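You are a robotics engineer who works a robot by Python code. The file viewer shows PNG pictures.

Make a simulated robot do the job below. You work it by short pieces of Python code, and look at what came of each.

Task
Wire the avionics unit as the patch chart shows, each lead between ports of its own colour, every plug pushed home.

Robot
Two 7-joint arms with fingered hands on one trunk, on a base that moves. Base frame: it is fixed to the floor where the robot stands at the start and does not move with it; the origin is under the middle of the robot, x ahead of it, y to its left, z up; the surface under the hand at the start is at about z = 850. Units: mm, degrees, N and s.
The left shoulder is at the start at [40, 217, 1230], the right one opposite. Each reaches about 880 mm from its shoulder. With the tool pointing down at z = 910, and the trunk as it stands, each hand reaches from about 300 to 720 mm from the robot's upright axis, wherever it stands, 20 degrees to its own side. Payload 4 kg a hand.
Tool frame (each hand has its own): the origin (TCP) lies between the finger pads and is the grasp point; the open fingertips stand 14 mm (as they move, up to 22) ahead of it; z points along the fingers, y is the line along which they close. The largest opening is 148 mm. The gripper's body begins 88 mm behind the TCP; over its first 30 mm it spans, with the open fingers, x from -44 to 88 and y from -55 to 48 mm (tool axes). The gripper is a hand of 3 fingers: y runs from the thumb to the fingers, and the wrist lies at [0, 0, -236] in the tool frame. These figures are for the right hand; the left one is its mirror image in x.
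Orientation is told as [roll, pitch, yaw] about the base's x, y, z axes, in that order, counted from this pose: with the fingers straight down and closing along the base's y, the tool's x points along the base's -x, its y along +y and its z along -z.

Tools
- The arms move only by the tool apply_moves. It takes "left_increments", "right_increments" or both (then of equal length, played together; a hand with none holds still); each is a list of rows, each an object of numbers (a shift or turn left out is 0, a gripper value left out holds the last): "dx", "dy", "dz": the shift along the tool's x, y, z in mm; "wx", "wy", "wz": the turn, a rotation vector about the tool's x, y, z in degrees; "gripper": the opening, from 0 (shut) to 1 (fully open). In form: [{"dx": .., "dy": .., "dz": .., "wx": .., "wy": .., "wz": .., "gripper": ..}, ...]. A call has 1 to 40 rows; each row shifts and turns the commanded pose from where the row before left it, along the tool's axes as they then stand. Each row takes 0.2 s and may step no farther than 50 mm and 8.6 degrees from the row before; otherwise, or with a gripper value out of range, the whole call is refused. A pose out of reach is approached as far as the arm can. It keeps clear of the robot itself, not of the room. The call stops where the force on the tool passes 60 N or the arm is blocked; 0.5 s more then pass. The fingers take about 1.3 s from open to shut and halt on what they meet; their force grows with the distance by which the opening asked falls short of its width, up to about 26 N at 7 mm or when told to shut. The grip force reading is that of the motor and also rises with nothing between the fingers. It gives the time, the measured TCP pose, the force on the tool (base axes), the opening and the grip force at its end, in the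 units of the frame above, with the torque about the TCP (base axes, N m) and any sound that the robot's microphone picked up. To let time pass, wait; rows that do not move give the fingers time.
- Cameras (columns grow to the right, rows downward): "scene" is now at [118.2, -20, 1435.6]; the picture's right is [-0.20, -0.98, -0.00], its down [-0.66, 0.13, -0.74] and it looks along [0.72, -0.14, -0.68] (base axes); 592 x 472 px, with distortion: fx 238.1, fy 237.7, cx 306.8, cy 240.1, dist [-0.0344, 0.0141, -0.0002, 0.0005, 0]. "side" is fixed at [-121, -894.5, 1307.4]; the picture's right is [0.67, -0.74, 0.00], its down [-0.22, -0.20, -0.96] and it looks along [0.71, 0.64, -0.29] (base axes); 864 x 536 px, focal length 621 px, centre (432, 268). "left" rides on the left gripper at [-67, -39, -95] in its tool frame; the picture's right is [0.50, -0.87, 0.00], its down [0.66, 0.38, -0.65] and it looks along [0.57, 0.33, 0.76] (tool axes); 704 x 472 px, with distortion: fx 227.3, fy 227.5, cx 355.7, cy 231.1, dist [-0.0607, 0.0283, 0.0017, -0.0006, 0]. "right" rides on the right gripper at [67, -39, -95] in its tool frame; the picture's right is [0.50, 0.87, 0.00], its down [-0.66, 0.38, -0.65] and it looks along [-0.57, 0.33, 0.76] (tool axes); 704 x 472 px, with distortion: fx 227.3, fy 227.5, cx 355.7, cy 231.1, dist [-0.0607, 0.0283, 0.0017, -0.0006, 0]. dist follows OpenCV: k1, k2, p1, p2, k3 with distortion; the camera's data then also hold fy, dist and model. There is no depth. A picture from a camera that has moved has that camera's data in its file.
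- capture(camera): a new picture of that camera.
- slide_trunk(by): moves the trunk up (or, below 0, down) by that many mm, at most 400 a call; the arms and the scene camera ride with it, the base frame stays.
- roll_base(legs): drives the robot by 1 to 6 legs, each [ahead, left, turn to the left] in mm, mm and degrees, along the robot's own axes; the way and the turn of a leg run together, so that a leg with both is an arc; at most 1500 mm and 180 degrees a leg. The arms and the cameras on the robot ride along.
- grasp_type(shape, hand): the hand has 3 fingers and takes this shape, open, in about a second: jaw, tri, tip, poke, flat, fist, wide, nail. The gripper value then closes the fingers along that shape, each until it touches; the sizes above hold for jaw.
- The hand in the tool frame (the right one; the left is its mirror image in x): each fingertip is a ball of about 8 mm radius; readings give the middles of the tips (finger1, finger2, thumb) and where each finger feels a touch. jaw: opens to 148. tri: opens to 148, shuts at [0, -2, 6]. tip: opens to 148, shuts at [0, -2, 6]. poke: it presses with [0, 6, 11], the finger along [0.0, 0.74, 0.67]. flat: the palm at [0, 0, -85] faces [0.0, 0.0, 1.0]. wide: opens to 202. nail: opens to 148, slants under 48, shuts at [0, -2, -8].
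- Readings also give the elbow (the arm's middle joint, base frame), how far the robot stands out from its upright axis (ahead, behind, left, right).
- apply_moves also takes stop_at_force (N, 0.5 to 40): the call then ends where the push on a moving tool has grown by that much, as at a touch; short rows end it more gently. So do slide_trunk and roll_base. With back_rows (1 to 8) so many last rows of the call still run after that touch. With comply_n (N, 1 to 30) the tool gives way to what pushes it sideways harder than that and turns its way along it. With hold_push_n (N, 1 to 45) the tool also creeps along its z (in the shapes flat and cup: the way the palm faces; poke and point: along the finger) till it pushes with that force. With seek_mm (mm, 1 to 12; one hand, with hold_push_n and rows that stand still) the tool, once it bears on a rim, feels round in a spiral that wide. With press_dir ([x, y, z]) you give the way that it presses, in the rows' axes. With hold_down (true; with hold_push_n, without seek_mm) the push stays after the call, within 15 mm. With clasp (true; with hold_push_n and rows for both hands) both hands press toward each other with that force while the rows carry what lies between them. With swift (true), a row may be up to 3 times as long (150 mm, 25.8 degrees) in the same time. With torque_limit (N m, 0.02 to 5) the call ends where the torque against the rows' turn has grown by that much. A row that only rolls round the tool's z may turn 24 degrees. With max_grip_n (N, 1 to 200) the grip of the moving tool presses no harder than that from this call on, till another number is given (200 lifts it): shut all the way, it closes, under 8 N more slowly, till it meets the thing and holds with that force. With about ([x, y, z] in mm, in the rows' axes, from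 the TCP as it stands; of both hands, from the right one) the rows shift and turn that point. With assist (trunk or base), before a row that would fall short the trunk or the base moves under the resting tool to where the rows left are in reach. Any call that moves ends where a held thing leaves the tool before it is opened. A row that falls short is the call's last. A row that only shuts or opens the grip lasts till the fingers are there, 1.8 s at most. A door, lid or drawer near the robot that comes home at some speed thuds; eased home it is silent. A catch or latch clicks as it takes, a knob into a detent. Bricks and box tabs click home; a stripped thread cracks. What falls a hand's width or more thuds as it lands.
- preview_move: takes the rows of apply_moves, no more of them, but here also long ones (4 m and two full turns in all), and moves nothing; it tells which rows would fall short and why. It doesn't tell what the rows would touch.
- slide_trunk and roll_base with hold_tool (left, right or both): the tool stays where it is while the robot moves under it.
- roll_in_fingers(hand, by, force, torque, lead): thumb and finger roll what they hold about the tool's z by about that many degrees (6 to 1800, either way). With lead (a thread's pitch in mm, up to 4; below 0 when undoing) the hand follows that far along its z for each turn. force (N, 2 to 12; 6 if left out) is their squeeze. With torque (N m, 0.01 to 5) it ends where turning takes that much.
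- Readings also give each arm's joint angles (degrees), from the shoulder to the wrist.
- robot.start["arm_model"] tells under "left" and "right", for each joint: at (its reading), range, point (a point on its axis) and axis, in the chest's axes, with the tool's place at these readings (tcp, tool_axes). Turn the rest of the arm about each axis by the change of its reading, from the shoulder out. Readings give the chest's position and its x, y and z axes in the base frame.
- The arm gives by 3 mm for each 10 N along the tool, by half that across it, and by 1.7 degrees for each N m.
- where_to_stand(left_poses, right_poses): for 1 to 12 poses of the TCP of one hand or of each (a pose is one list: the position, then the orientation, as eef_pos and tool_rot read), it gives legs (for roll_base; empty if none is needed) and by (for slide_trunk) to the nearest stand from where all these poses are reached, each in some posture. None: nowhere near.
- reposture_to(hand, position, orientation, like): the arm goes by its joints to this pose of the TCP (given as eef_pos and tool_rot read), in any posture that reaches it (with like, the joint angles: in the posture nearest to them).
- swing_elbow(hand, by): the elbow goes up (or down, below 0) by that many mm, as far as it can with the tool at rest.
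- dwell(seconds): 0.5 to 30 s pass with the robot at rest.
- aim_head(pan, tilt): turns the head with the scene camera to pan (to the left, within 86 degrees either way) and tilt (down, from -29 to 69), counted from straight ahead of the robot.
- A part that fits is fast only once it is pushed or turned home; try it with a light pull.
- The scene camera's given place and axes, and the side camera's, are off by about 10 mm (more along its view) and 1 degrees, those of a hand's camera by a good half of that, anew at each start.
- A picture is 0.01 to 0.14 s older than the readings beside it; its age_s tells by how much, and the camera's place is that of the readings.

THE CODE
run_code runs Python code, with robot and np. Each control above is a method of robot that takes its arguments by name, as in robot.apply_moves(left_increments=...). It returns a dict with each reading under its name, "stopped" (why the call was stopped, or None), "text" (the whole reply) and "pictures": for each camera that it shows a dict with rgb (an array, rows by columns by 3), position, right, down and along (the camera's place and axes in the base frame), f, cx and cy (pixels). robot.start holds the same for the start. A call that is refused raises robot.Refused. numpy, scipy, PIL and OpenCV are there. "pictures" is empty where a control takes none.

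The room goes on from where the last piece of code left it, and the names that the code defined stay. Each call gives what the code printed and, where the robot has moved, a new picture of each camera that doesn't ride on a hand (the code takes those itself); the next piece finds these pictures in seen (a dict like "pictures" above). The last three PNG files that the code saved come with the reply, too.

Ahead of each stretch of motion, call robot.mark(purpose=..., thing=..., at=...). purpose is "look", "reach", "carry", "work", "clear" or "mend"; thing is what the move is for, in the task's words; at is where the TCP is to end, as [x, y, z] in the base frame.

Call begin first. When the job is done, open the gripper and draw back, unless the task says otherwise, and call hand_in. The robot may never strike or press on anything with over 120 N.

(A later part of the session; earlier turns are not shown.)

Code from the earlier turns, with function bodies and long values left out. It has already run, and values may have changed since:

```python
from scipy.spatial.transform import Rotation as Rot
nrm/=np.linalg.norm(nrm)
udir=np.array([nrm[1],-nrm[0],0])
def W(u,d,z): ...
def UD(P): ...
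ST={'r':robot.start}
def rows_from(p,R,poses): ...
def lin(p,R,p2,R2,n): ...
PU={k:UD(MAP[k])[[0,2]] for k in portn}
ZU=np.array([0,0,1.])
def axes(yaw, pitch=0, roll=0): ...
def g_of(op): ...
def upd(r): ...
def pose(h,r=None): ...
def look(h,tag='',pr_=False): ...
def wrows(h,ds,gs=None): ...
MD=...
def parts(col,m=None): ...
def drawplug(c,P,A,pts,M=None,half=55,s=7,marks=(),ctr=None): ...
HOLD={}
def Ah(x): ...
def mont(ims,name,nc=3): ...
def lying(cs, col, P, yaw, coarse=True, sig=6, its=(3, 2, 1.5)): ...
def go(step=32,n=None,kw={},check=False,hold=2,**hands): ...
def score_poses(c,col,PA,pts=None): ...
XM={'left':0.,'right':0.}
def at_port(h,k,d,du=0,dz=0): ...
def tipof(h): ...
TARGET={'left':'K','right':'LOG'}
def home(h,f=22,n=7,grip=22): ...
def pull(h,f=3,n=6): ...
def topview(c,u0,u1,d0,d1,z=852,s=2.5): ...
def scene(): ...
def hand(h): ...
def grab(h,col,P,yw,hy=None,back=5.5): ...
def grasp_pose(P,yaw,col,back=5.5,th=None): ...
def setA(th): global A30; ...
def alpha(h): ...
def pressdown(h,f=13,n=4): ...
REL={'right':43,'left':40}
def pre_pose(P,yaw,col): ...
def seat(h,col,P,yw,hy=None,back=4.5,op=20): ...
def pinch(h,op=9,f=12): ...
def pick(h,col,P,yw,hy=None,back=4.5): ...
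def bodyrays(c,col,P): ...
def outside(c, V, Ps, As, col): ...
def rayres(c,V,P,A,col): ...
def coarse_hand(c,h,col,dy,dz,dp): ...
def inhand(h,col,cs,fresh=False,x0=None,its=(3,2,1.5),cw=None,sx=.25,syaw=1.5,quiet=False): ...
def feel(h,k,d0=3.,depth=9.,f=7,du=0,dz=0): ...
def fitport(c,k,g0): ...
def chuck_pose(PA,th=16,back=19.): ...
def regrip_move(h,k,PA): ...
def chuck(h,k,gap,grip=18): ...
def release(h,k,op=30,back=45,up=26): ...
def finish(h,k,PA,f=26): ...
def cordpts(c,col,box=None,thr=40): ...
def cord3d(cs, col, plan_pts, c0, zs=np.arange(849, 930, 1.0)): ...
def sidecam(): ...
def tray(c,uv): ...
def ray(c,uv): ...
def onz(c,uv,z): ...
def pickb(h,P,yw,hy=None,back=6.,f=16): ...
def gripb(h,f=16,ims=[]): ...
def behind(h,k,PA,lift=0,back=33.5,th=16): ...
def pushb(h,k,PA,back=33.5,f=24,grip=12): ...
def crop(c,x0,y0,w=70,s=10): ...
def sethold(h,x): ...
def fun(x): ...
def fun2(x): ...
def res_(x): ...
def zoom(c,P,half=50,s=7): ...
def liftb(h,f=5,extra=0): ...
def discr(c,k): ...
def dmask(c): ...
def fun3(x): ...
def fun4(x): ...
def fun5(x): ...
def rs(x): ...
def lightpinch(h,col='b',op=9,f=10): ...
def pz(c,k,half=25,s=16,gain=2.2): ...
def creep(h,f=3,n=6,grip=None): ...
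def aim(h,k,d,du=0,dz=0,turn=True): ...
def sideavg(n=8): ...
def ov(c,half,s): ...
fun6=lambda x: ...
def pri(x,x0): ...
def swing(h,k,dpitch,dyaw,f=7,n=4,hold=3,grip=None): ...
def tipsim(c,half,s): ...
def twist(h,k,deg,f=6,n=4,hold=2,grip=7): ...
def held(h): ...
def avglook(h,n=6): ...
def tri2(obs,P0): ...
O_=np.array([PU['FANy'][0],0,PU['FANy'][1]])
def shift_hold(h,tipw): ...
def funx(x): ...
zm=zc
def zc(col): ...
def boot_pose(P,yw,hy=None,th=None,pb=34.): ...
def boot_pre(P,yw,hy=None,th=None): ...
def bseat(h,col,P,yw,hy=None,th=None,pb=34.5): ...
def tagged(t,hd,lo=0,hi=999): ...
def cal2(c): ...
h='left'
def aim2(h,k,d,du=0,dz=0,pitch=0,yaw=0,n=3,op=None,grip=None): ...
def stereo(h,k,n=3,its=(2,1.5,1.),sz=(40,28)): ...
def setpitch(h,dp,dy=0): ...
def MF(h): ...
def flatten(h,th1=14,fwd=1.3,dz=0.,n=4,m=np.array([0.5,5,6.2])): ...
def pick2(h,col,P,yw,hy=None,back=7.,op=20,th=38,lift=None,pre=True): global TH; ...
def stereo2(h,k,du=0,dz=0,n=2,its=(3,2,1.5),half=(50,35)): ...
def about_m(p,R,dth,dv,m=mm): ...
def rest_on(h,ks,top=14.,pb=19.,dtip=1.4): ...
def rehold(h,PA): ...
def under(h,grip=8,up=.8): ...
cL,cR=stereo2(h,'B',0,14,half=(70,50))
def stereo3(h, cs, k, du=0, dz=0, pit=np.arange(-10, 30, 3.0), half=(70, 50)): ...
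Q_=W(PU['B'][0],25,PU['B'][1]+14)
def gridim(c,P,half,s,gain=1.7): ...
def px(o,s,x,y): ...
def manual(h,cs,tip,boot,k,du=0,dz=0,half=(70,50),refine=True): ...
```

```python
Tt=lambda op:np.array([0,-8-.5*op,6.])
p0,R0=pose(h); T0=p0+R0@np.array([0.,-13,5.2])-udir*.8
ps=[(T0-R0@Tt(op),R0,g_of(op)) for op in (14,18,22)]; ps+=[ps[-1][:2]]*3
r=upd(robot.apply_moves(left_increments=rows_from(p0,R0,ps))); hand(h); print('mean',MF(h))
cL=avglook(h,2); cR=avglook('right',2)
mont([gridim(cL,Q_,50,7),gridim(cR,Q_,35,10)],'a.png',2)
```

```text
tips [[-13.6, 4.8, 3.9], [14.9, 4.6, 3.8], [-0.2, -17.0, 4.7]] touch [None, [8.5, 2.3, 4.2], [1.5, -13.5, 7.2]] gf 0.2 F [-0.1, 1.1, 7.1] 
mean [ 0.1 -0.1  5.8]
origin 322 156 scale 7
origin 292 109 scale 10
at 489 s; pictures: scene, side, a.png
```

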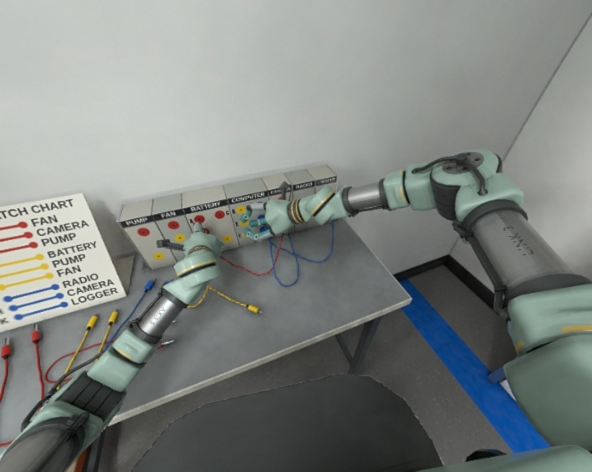

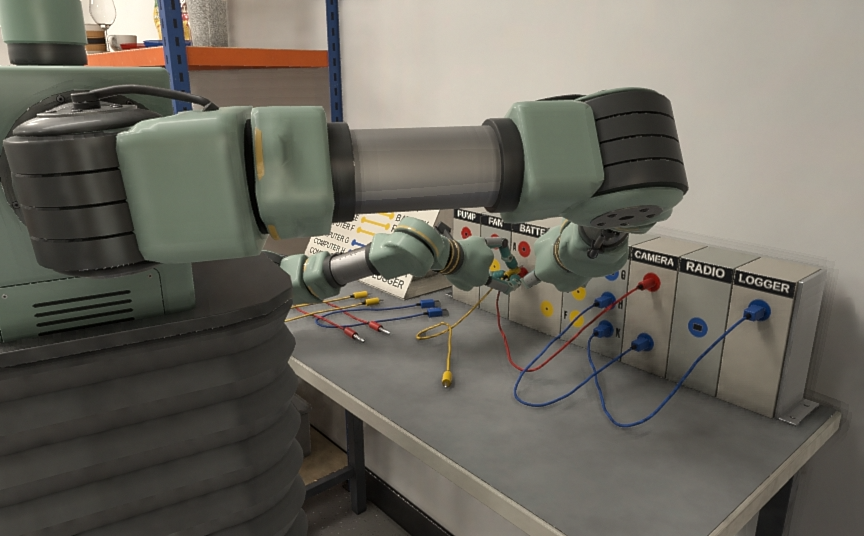

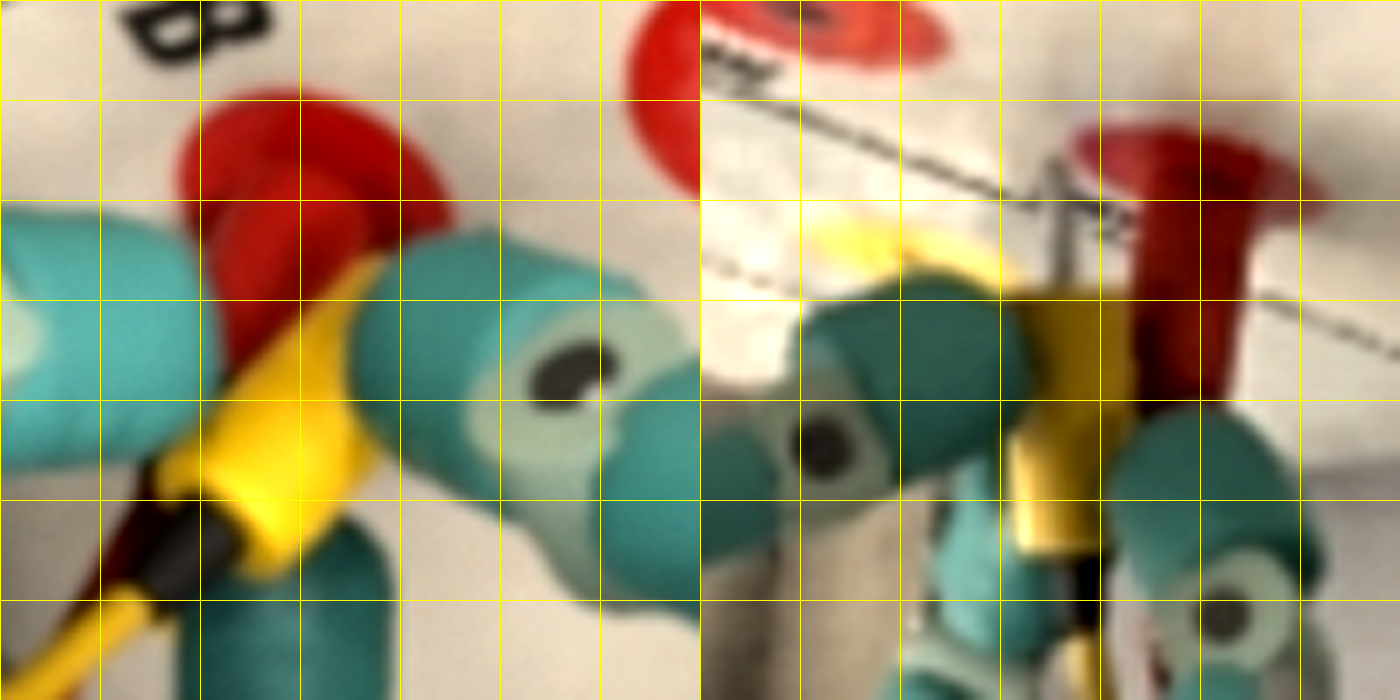

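```python
print(ST['r']['left_opening'])
manual(h,[cL,cR],[px((322,156),7,482,235),px((292,109),10,358,168)],[px((322,156),7,135,605),px((292,109),10,388,632)],'B',0,14)
H=HOLD[h]; print([(H['A'].T@(np.array(q)-H['P'])).round(1) for q in ST['r']['left_fingertips']])
```

```text
22.8
len 50.11562842331819 pitch 19.12426208258388 yaw -5.956001466226913 [-0.  0. -0. -0.] [ 0.  -0.   0.   0.1]
left in tool [  5.5 -12.2  22.2  -6.1  18.2   0. ] n [37, 100] | tip udz [155.4   5.3 966.9] ypr [-6.4 18.2 -0.3]
 tips from plug front (along, side, up) [-25.2   2.3  -0.9] thumb [-10.6   4.1  15.2] gap 28.5
 touches [array([-22.6,  -5.4,   0.5]), array([-10.8,   2.5,  10.8])]
tip-target [3.4 5.3 5.8] F [ 0.1 -0.1  5.8]
[array([-26.7,  16.5,  -0.5]), array([-23.8, -11.9,  -1.2]), array([-10.6,   4.1,  15.2])]
at 489 s; pictures: a.png
```

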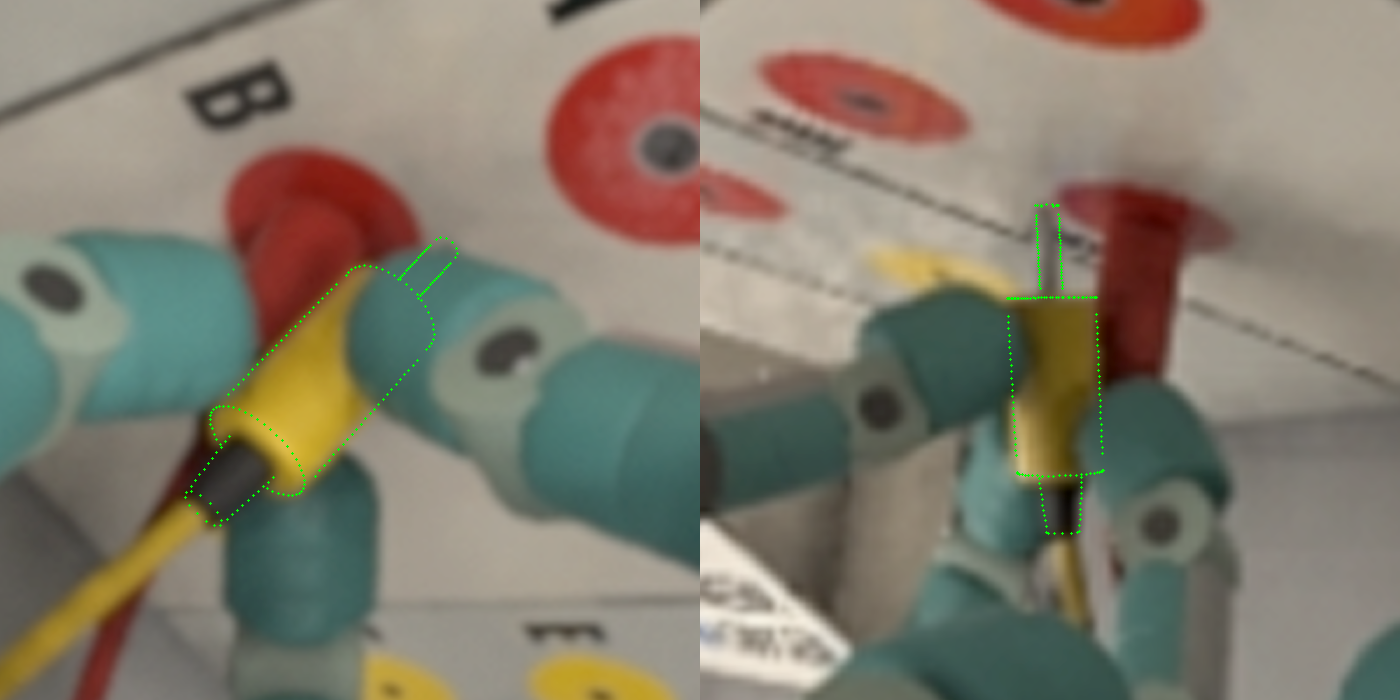

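```python
p0,R0=pose(h); tt=np.array([0,-17,4.7]); ps=[about_m(p0,R0,-8,-nrm*.9+udir*.4,tt),about_m(p0,R0,-16,-nrm*1.8+udir*.8+ZU*.3,tt)]
p1,R1=ps[-1]; ps+=[(p1,R1),(p1+ZU*2,R1,0.),(p1+ZU*3.5,R1),(p1+ZU*4,R1),(p1+ZU*4,R1),(p1+ZU*4,R1)]
rows=rows_from(p0,R0,ps); t=robot.preview_move(left_increments=rows)['text']; print(t[:200]); assert 'fall short' not in t
PAw=(p0+R0@HOLD[h]['P'],axes(-2,16))
r=upd(robot.apply_moves(left_increments=rows,max_grip_n=10)); hand(h); print('mean',MF(h),r['left_opening'])
cL=avglook(h,2); cR=avglook('right',2); rehold(h,PAw)
mont([gridim(cL,Q_,50,7),gridim(cR,Q_,35,10)],'a.png',2)
```

```text
every row is in reach
left fingertips at the last pose, as now bent (base frame): [[782.0, -266.0, 953.0], [779.0, -295.0, 953.0], [783.0, -280.0, 975.0]]
 tips [[-10.3, 6.3, 5.7], [10.1, 5.7, 4.3], [0.0, -17.6, 5.2]] touch [[-6.5, 8.2, 12.5], [6.2, 7.3, 11.4], [0.6, -12.8, 6.7]] gf 9.9 F [-3.0, 1.5, 0.3] 
mean [-1.1  2.5 -0. ] 15.7
origin 318 155 scale 7
origin 292 109 scale 10
at 492 s; pictures: scene, side, a.png
```

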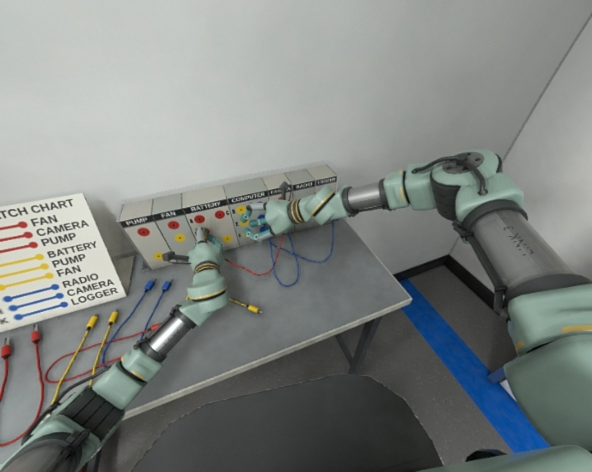

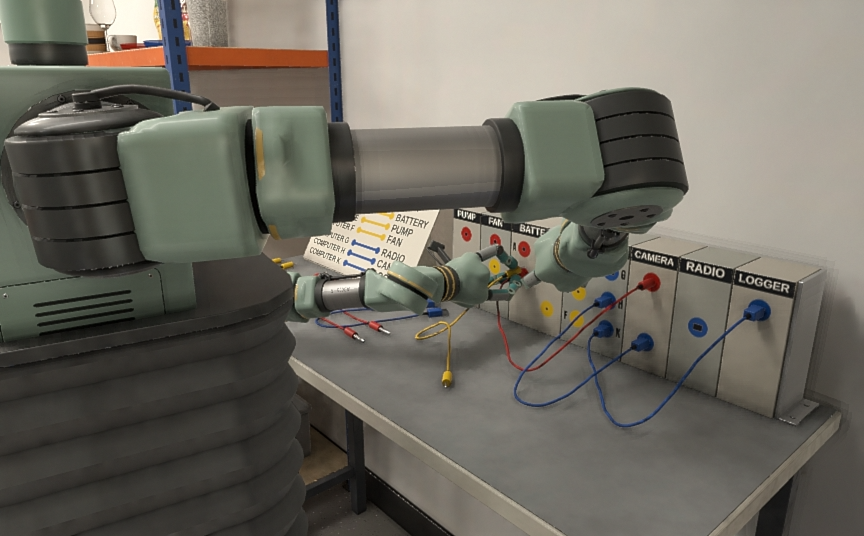

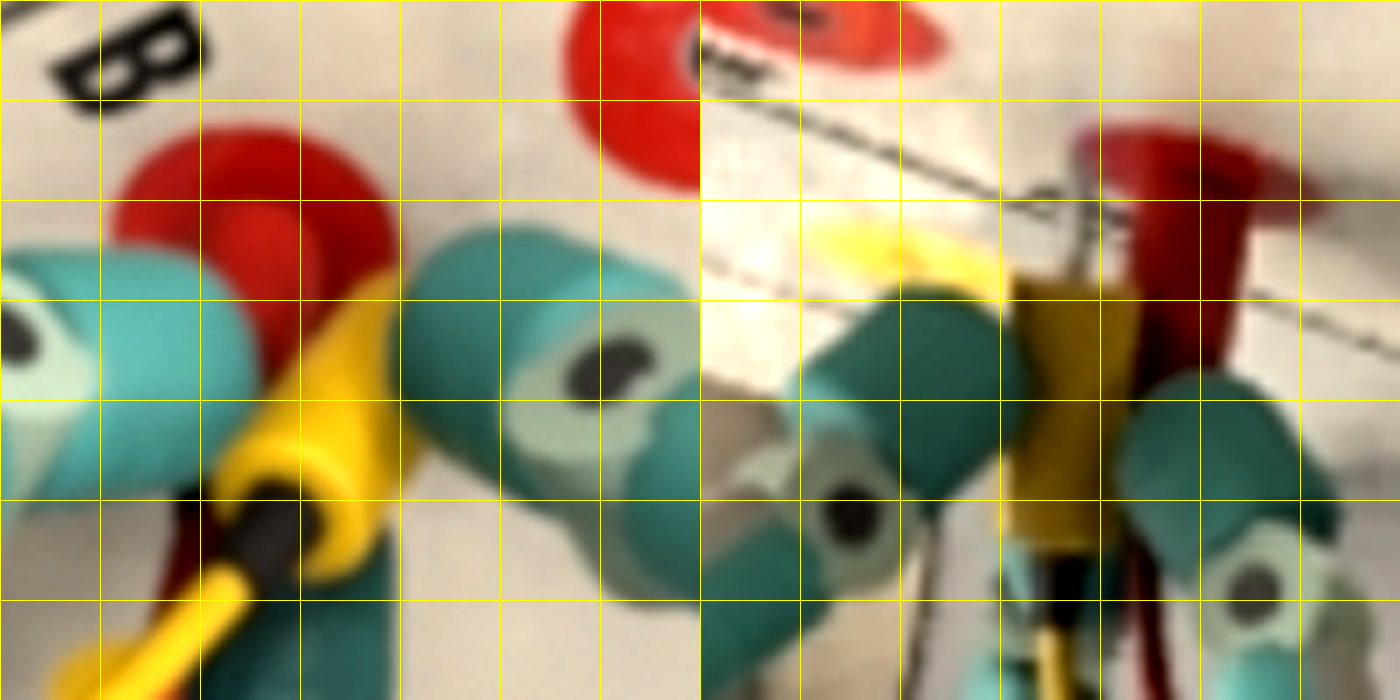

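```python
robot.mark(purpose='carry',thing='yellow plug to FAN',at=list(W(80,45,950)))
r=upd(robot.apply_moves(left_increments=wrows(h,[ZU*2-nrm*1.2+udir*.5,ZU*2-nrm*.6,ZU*2,ZU*3-nrm*1,ZU*4-nrm*3,ZU*3-nrm*4,0*ZU,0*ZU]),max_grip_n=8)); hand(h); print('mean',MF(h),r['left_opening'])
cL=avglook(h,2); cR=avglook('right',2); Q_=pose(h)[0]+pose(h)[1]@[0,-3,15]
mont([gridim(cL,Q_,50,7),gridim(cR,Q_,35,10)],'a.png',2)
```

```text
tips [[-9.7, 3.9, 5.2], [10.0, 6.8, 5.5], [1.0, -16.1, 3.7]] touch [[-4.4, 1.6, 4.1], [6.0, 2.3, 4.9], [0.7, -10.2, 6.8]] gf 5.4 F [-0.5, -0.2, -0.6] 
mean [-0.   0.3 -0. ] 15.4
origin 312 157 scale 7
origin 277 115 scale 10
at 493 s; pictures: scene, side, a.png
```

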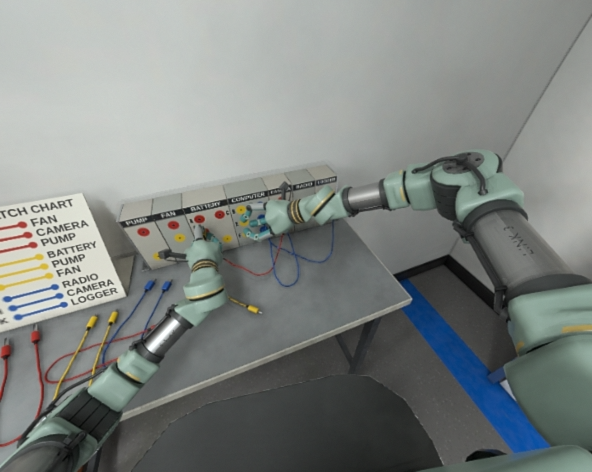

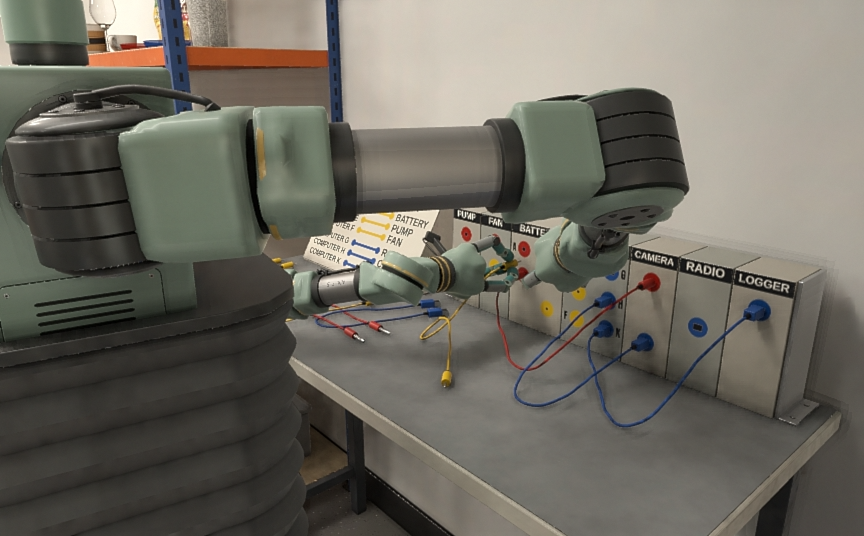

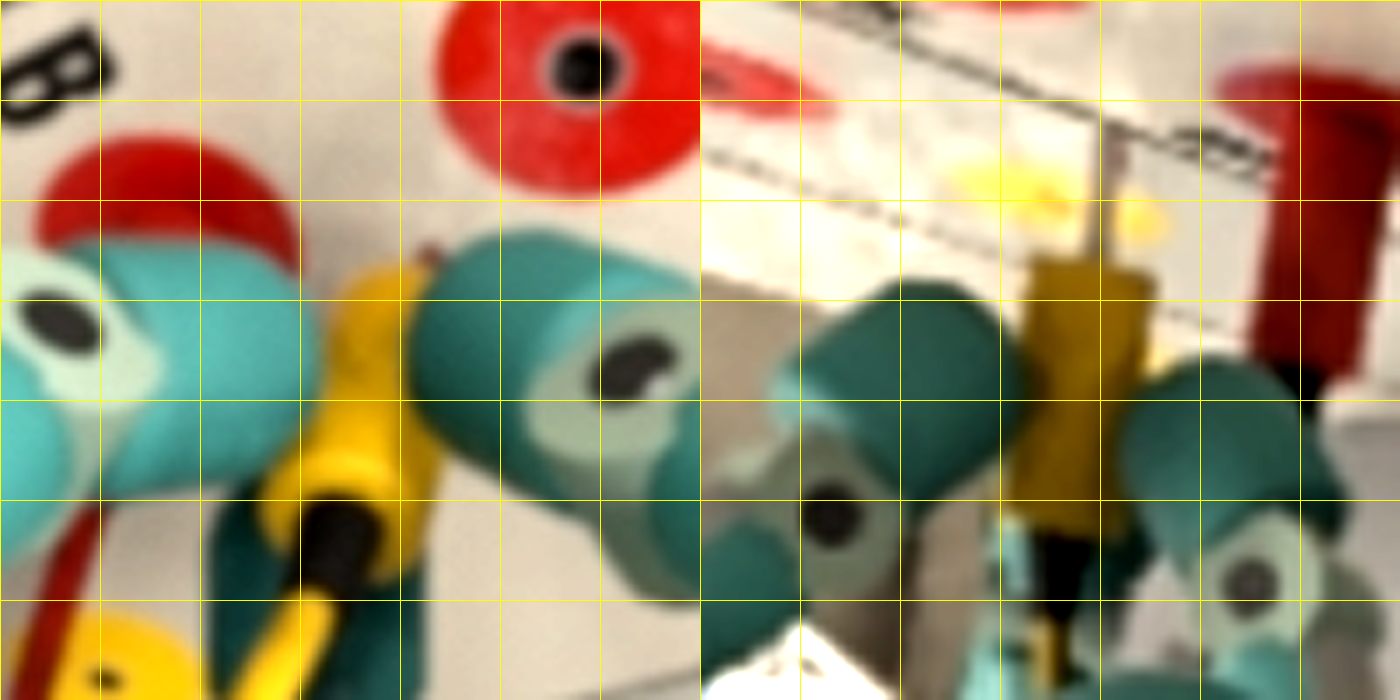

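```python
manual(h,[cL,cR],[px((312,157),7,432,256),px((277,115),10,412,124)],[px((312,157),7,308,603),px((277,115),10,350,625)],'FANy')
```

```text
len 51.74989413414373 pitch 5.104046662047307 yaw -7.416014074079702 [ 0.2 -0.2  0.3  0.2] [-0.2  0.2 -0.3 -0.5]
left in tool [ 6.  -5.  24.2 -6.7  4.8  0. ] n [63, 58] | tip udz [157.9  13.1 977.9] ypr [-7.2  4.8 -0.1]
 tips from plug front (along, side, up) [-21.1   3.5  -6.4] thumb [-18.4   2.7  15. ] gap 19.7
 touches [array([-22.1,   7.9,  -2.4]), array([-20.3,  -2.3,  -3.3]), array([-16.6,   3.3,   8.6])]
tip-target [78.4 13.1 30.8] F [-0.   0.3 -0. ]
at 493 s; pictures: a.png
```

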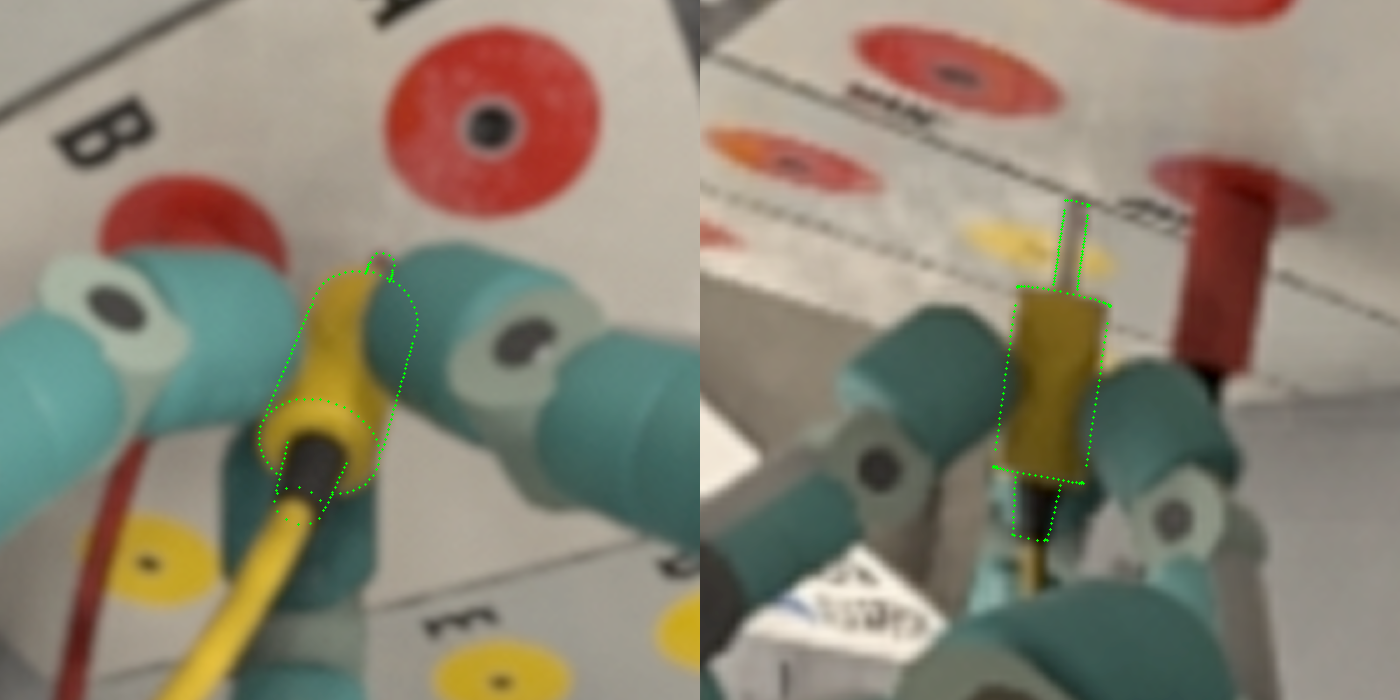

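```python
k='FANy'; pl,Rl=at_port(h,k,9); print(UD(pl)); pr0,Rr0=pose('right'); p0,R0=pose(h)
robot.mark(purpose='carry',thing='yellow plug to FAN',at=list(pl))
r=go(left=dict(wp=[(p0-udir*40-nrm*6-ZU*4,Rl),(pl-nrm*6+udir*4+ZU*6,Rl),(pl,Rl)]),right=dict(wp=[(W(216,91,995),Rr0)]),step=18,check=True,kw=dict(max_grip_n=12)); hand(h)
cL=avglook(h,2); cR=avglook('right',2); ims=inhand(h,'y',[cL,cR],x0=HOLD[h]['x'],its=(4,3,2,1.5),sx=3,syaw=6); print(UD(tipof(h))-O_)
Q_=tipof(h)-nrm*20
mont([gridim(cL,Q_,50,7),gridim(cR,Q_,35,10)]+ims,'a.png',2)
```

```text
[ 76.5  47.8 947.1]
 tips [[-9.7, 3.9, 5.2], [10.2, 6.9, 5.0], [-0.1, -15.3, 4.4]] touch [[-3.3, 1.5, 3.3], [5.9, 3.3, 4.4], [1.1, -9.5, 5.0]] gf 8.4 F [0.2, -0.7, 0.0] 
left in tool [ 5.2 -5.6 22.9 -6.7  5.7  0. ] n [56, 64] | tip udz [ 81.5   8.8 947.2] ypr [ 0.2  1.  -0.3]
[1.9 8.8 0.1]
origin 318 159 scale 7
origin 293 115 scale 10
at 496 s; pictures: scene, side, a.png
```

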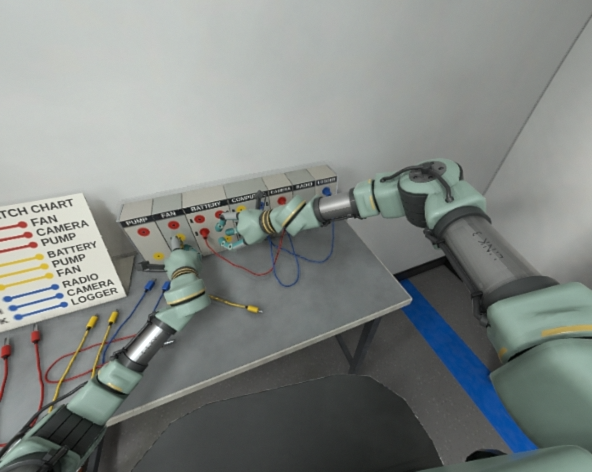

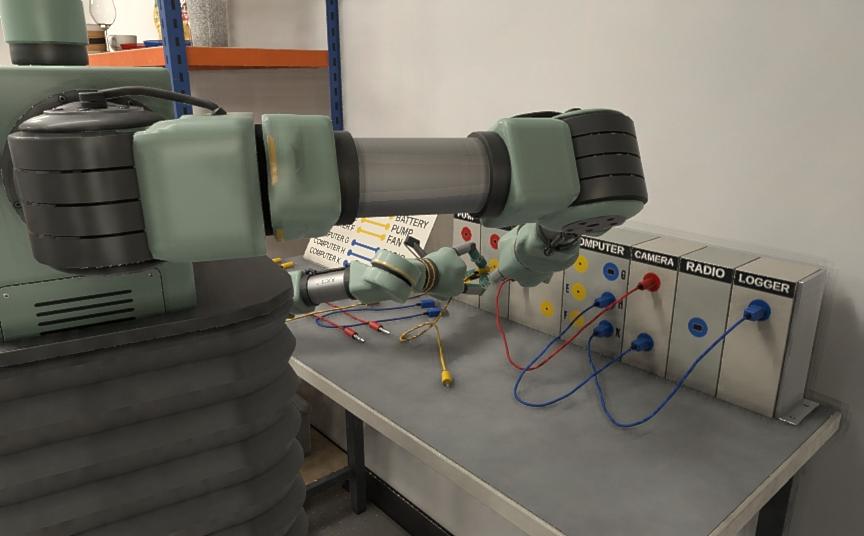

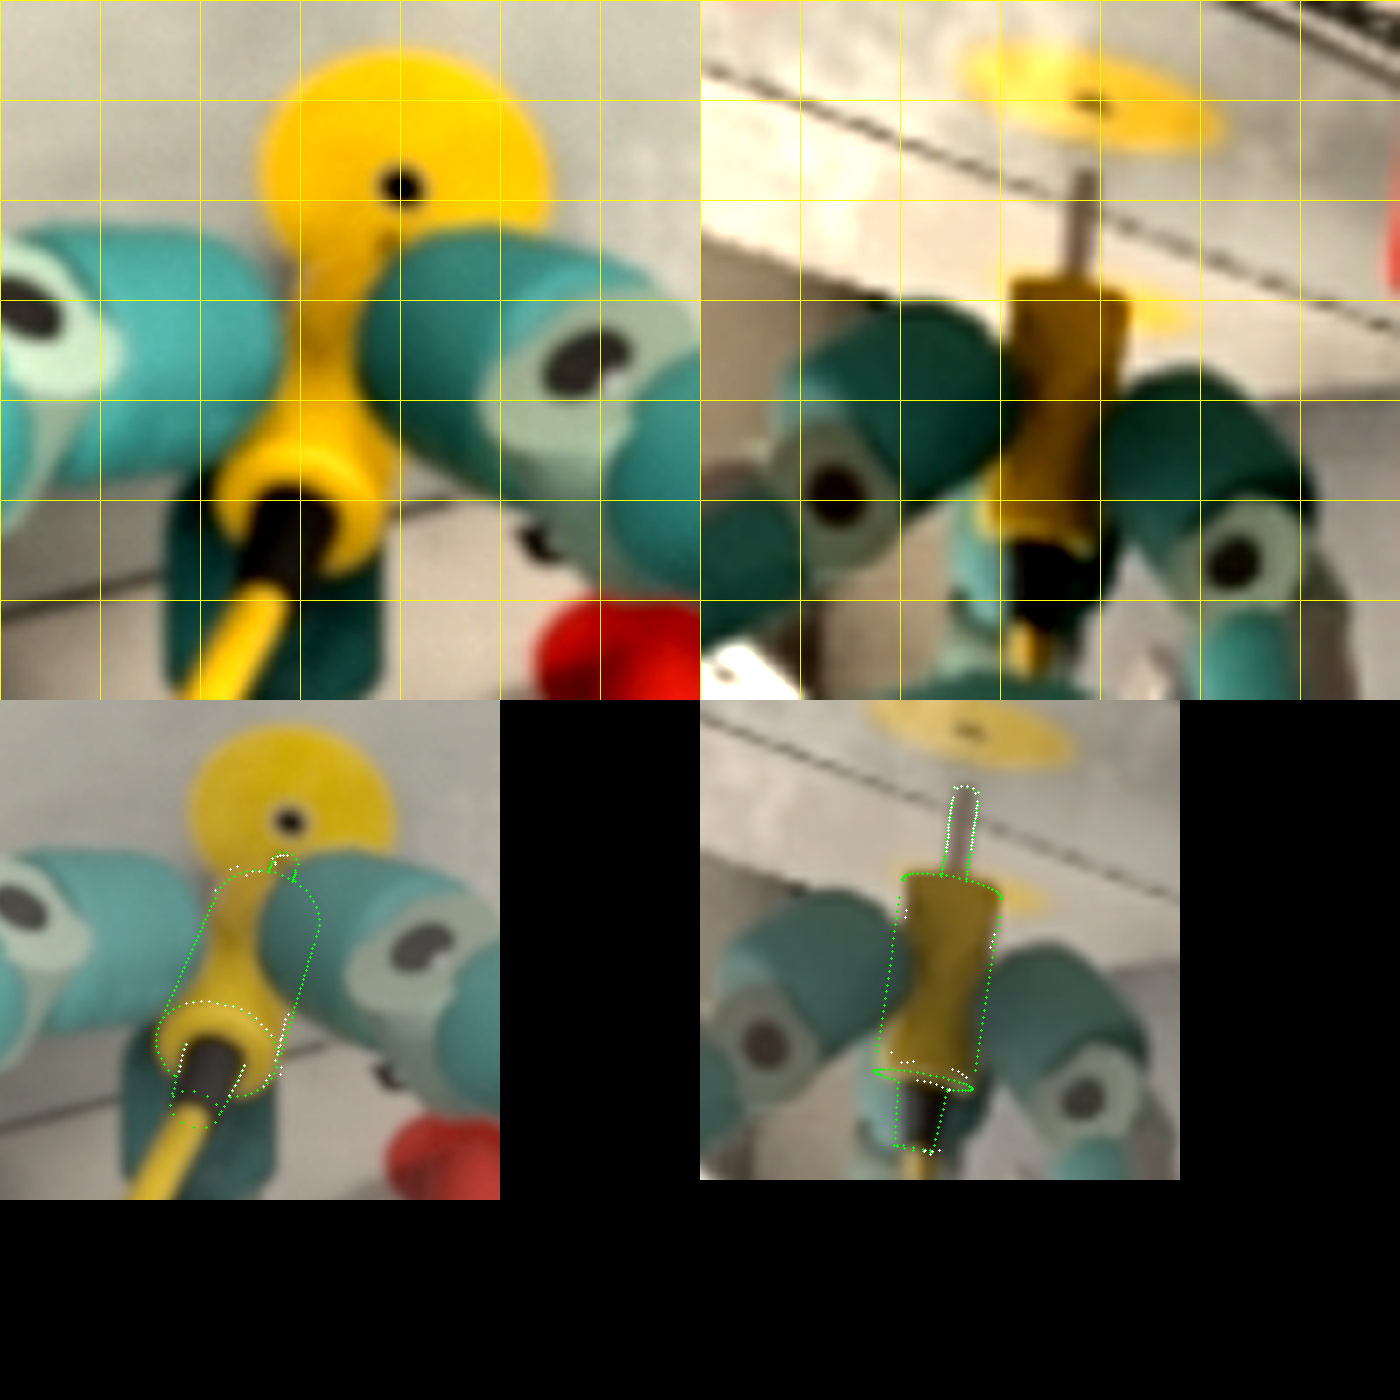

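```python
robot.mark(purpose='work',thing='yellow plug into FAN yellow port',at=list(at_port(h,k,-13.5)[0]))
TARGET[h]=k; p0,R0=pose(h); p1,R1=at_port(h,k,2.)
ps=lin(p0,R0,p1,R1,2)+[(p1,R1)]+[(p1+nrm*s_,R1) for s_ in (1.5,3,4.4)]; ps+=[ps[-1]]*3
r=upd(robot.apply_moves(left_increments=rows_from(p0,R0,ps))); hand(h); print('mean',MF(h))
def depth_check(h,k,n=2):
    o='right' if h=='left' else 'left'; c1=avglook(h,n); c2=avglook(o,n); col=HOLD[h]['col']
    ims=inhand(h,col,[c1,c2],x0=HOLD[h]['x'],its=(3,2,1.5),sx=5,syaw=8,quiet=True); H=HOLD[h]; p,R=pose(h)
    e=Rot.from_matrix(axes(0).T@R@H['A']).as_euler('ZYX',degrees=True)*[1,-1,1]
    print('tip-port',UD(tipof(h))-[PU[k][0],0,PU[k][1]],'ypr',e,'x',H['x'],'F',MF(h)); return [zm(c2,W(PU[k][0],12,PU[k][1]),25,12,1.7)]+ims[1:]
ims=depth_check(h,k); mont(ims,'a.png',2)
```

```text
tips [[-9.7, 3.9, 5.2], [9.7, 7.1, 6.0], [-0.1, -15.3, 3.6]] touch [[-3.8, 1.7, 4.4], [6.1, 3.0, 4.7], [1.1, -9.7, 4.5]] gf 9.5 F [-2.7, 0.4, 0.2] 
mean [ 0.3  2.  -0.3]
tip-port [-0.1 -2.8 -0.4] ypr [0.4 1.2 0.1] x [ 5.4 -5.3 23.2 -6.4  7.   0. ] F [ 0.3  2.  -0.3]
origin 304 110 scale 12
at 499 s; pictures: scene, side, a.png
```

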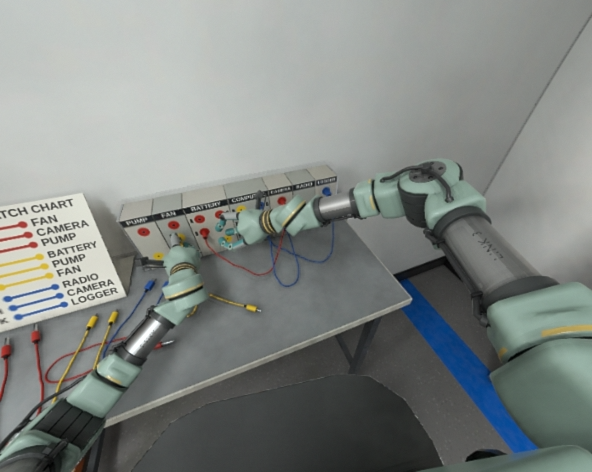

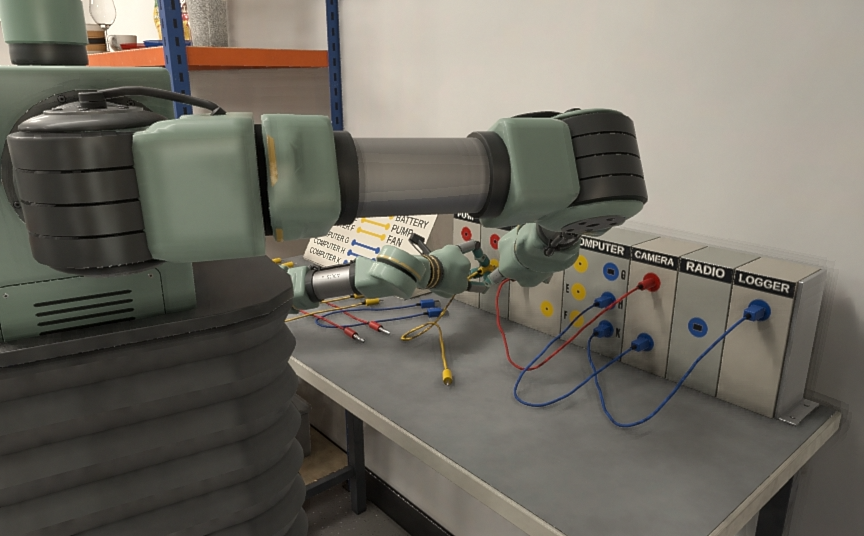

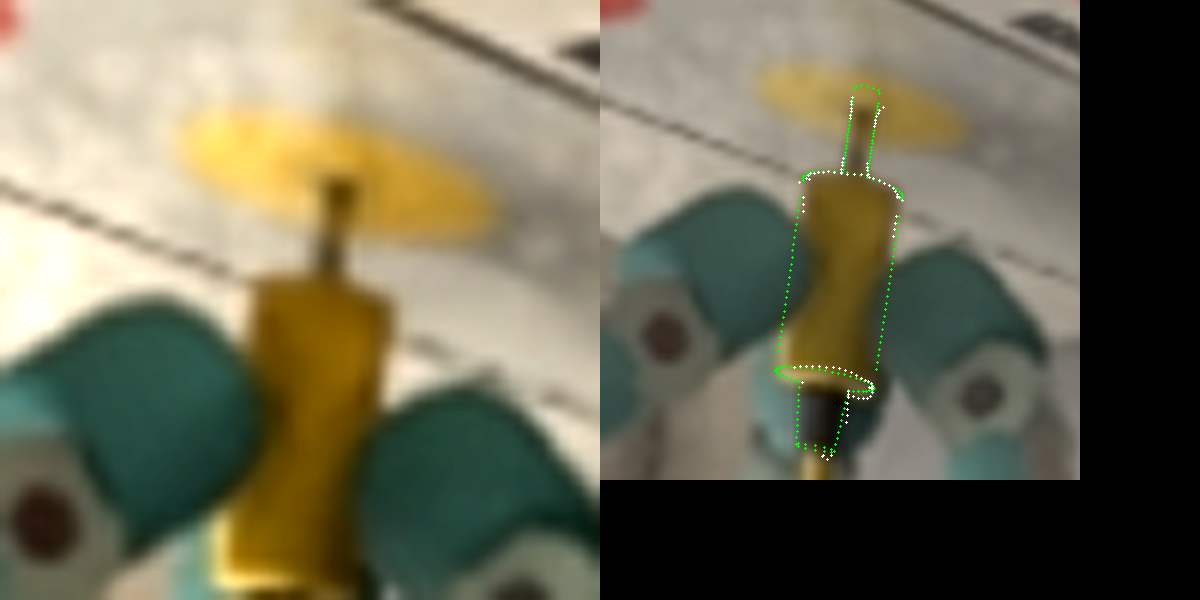

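```python
ims=[]
for f_,g_,n_ in [(7,18,3),(12,22,3),(17,24,3),(24,26,5)]:
    sn=home(h,f_,n_,g_); ims+=depth_check(h,k)[:1]
    if sn: break
print(sn); hand(h); mont(ims,'a.png',2)
```

```text
home t 499.6 F [0.3 4.2 0.2] tip d -4.6 [] gf 18.0
tip-port [-0.  -3.5 -0.6] ypr [0.8 1.3 0.1] x [ 5.3 -4.9 22.8 -6.   7.1  0. ] F [0.2 2.8 0.2]
origin 305 110 scale 12
home t 500.5 F [-0.1  5.3  1. ] tip d -8.0 [] gf 22.2
tip-port [-0.1 -7.2 -0.7] ypr [1.2 0.8 0.2] x [ 5.5 -4.6 23.  -5.6  6.7  0. ] F [0.  3.8 0.3]
origin 305 110 scale 12
home t 501.5 F [-0.8 12.7  1.3] tip d -10.4 [] gf 23.4
tip-port [-0.3 -8.8  0. ] ypr [1.4 2.2 0.3] x [ 5.3 -4.8 22.  -5.4  8.1  0. ] F [-0.5 10.1  0.7]
origin 305 109 scale 12
home t 502.9 F [-3.3 19.1  1.8] tip d -16.0 ['heard: snap'] gf 26.3
tip-port [ -1.8 -13.1   1.9] ypr [3.6 3.9 0.6] x [ 4.4 -5.6 20.6 -3.3  9.7 -0. ] F [-2.1 15.8  2. ]
origin 306 109 scale 12
True
 tips [[-7.5, 4.4, 3.9], [8.1, 8.0, 4.6], [0.0, -12.6, 1.3]] touch [[-2.5, 1.6, 3.1], [6.1, 4.0, 4.4], [1.0, -8.8, 3.5]] gf 26.3 F [-18.6, 5.6, 1.8] snap
at 503 s; pictures: scene, side, a.png
```

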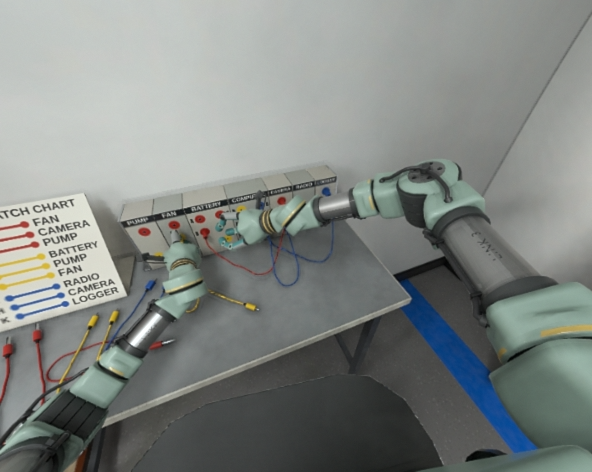

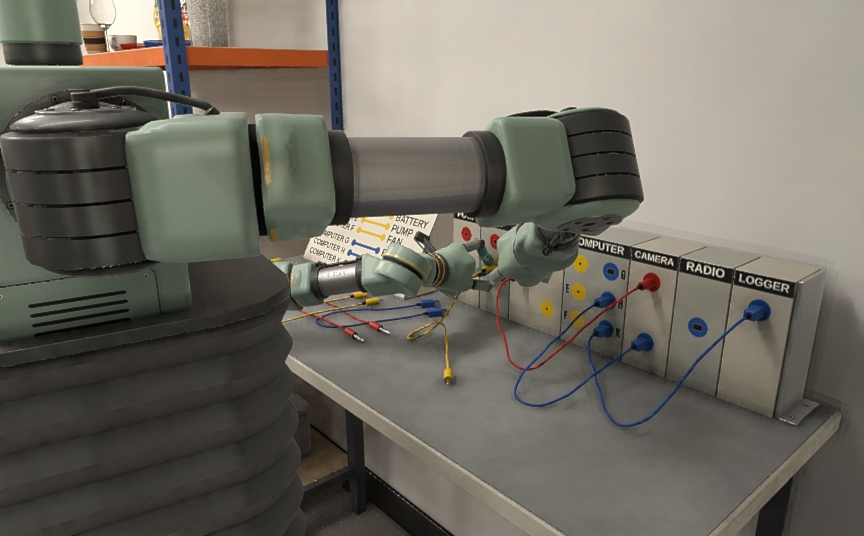

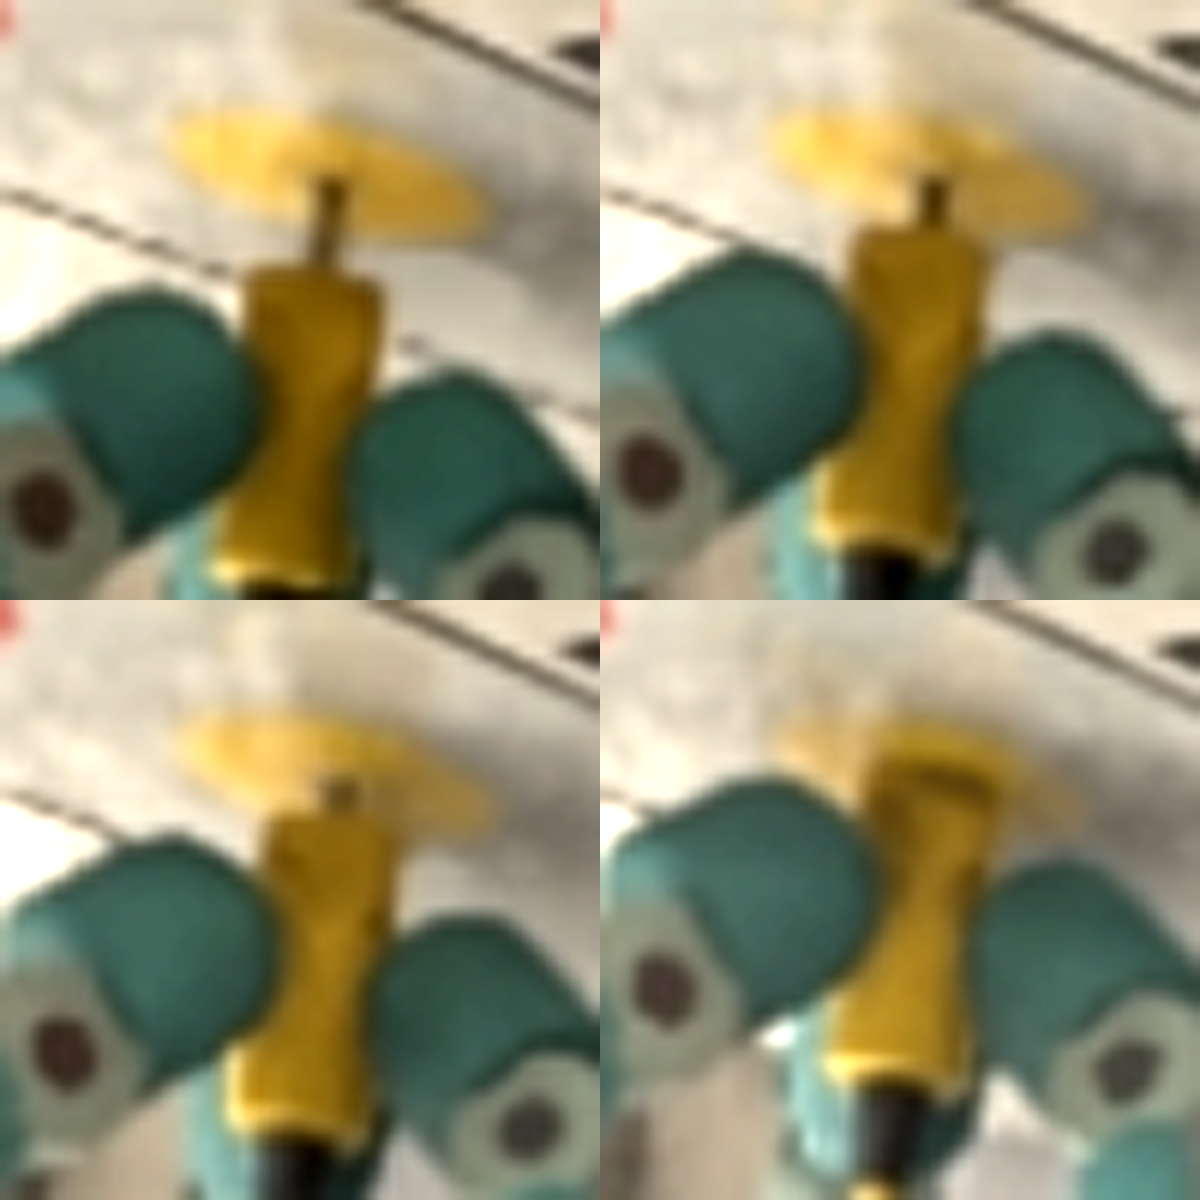

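```python
okp=pull(h,3,7); print(okp)
if okp:
    ims=release(h,k,30,42,26); cR=look('right','x'); s_=scene(); sd_=sideavg()
    mont(ims+[zm(cR,W(PU[k][0],12,PU[k][1]),25,12,1.7),topview(s_,-100,400,0,400,z=854,s=1.5)],'a.png',2)
    Pa,ya,ims2=lying([cR,sd_],'y',W(246,272,856),-138); mont(ims2,'b.png',2)
```

```text
pull F [-4.2 -1.8  1.2] went back 5.3 []
True
in port FANy gap,yaw,pitch,du,dz [ 2.6 -0.7 -4.8 -0.3 -0.4] n 83
origin 304 110 scale 12
lying y [226.9 255.3 855.5] -135.1 n [91, 164]
at 507 s; pictures: scene, side, a.png, b.png
```

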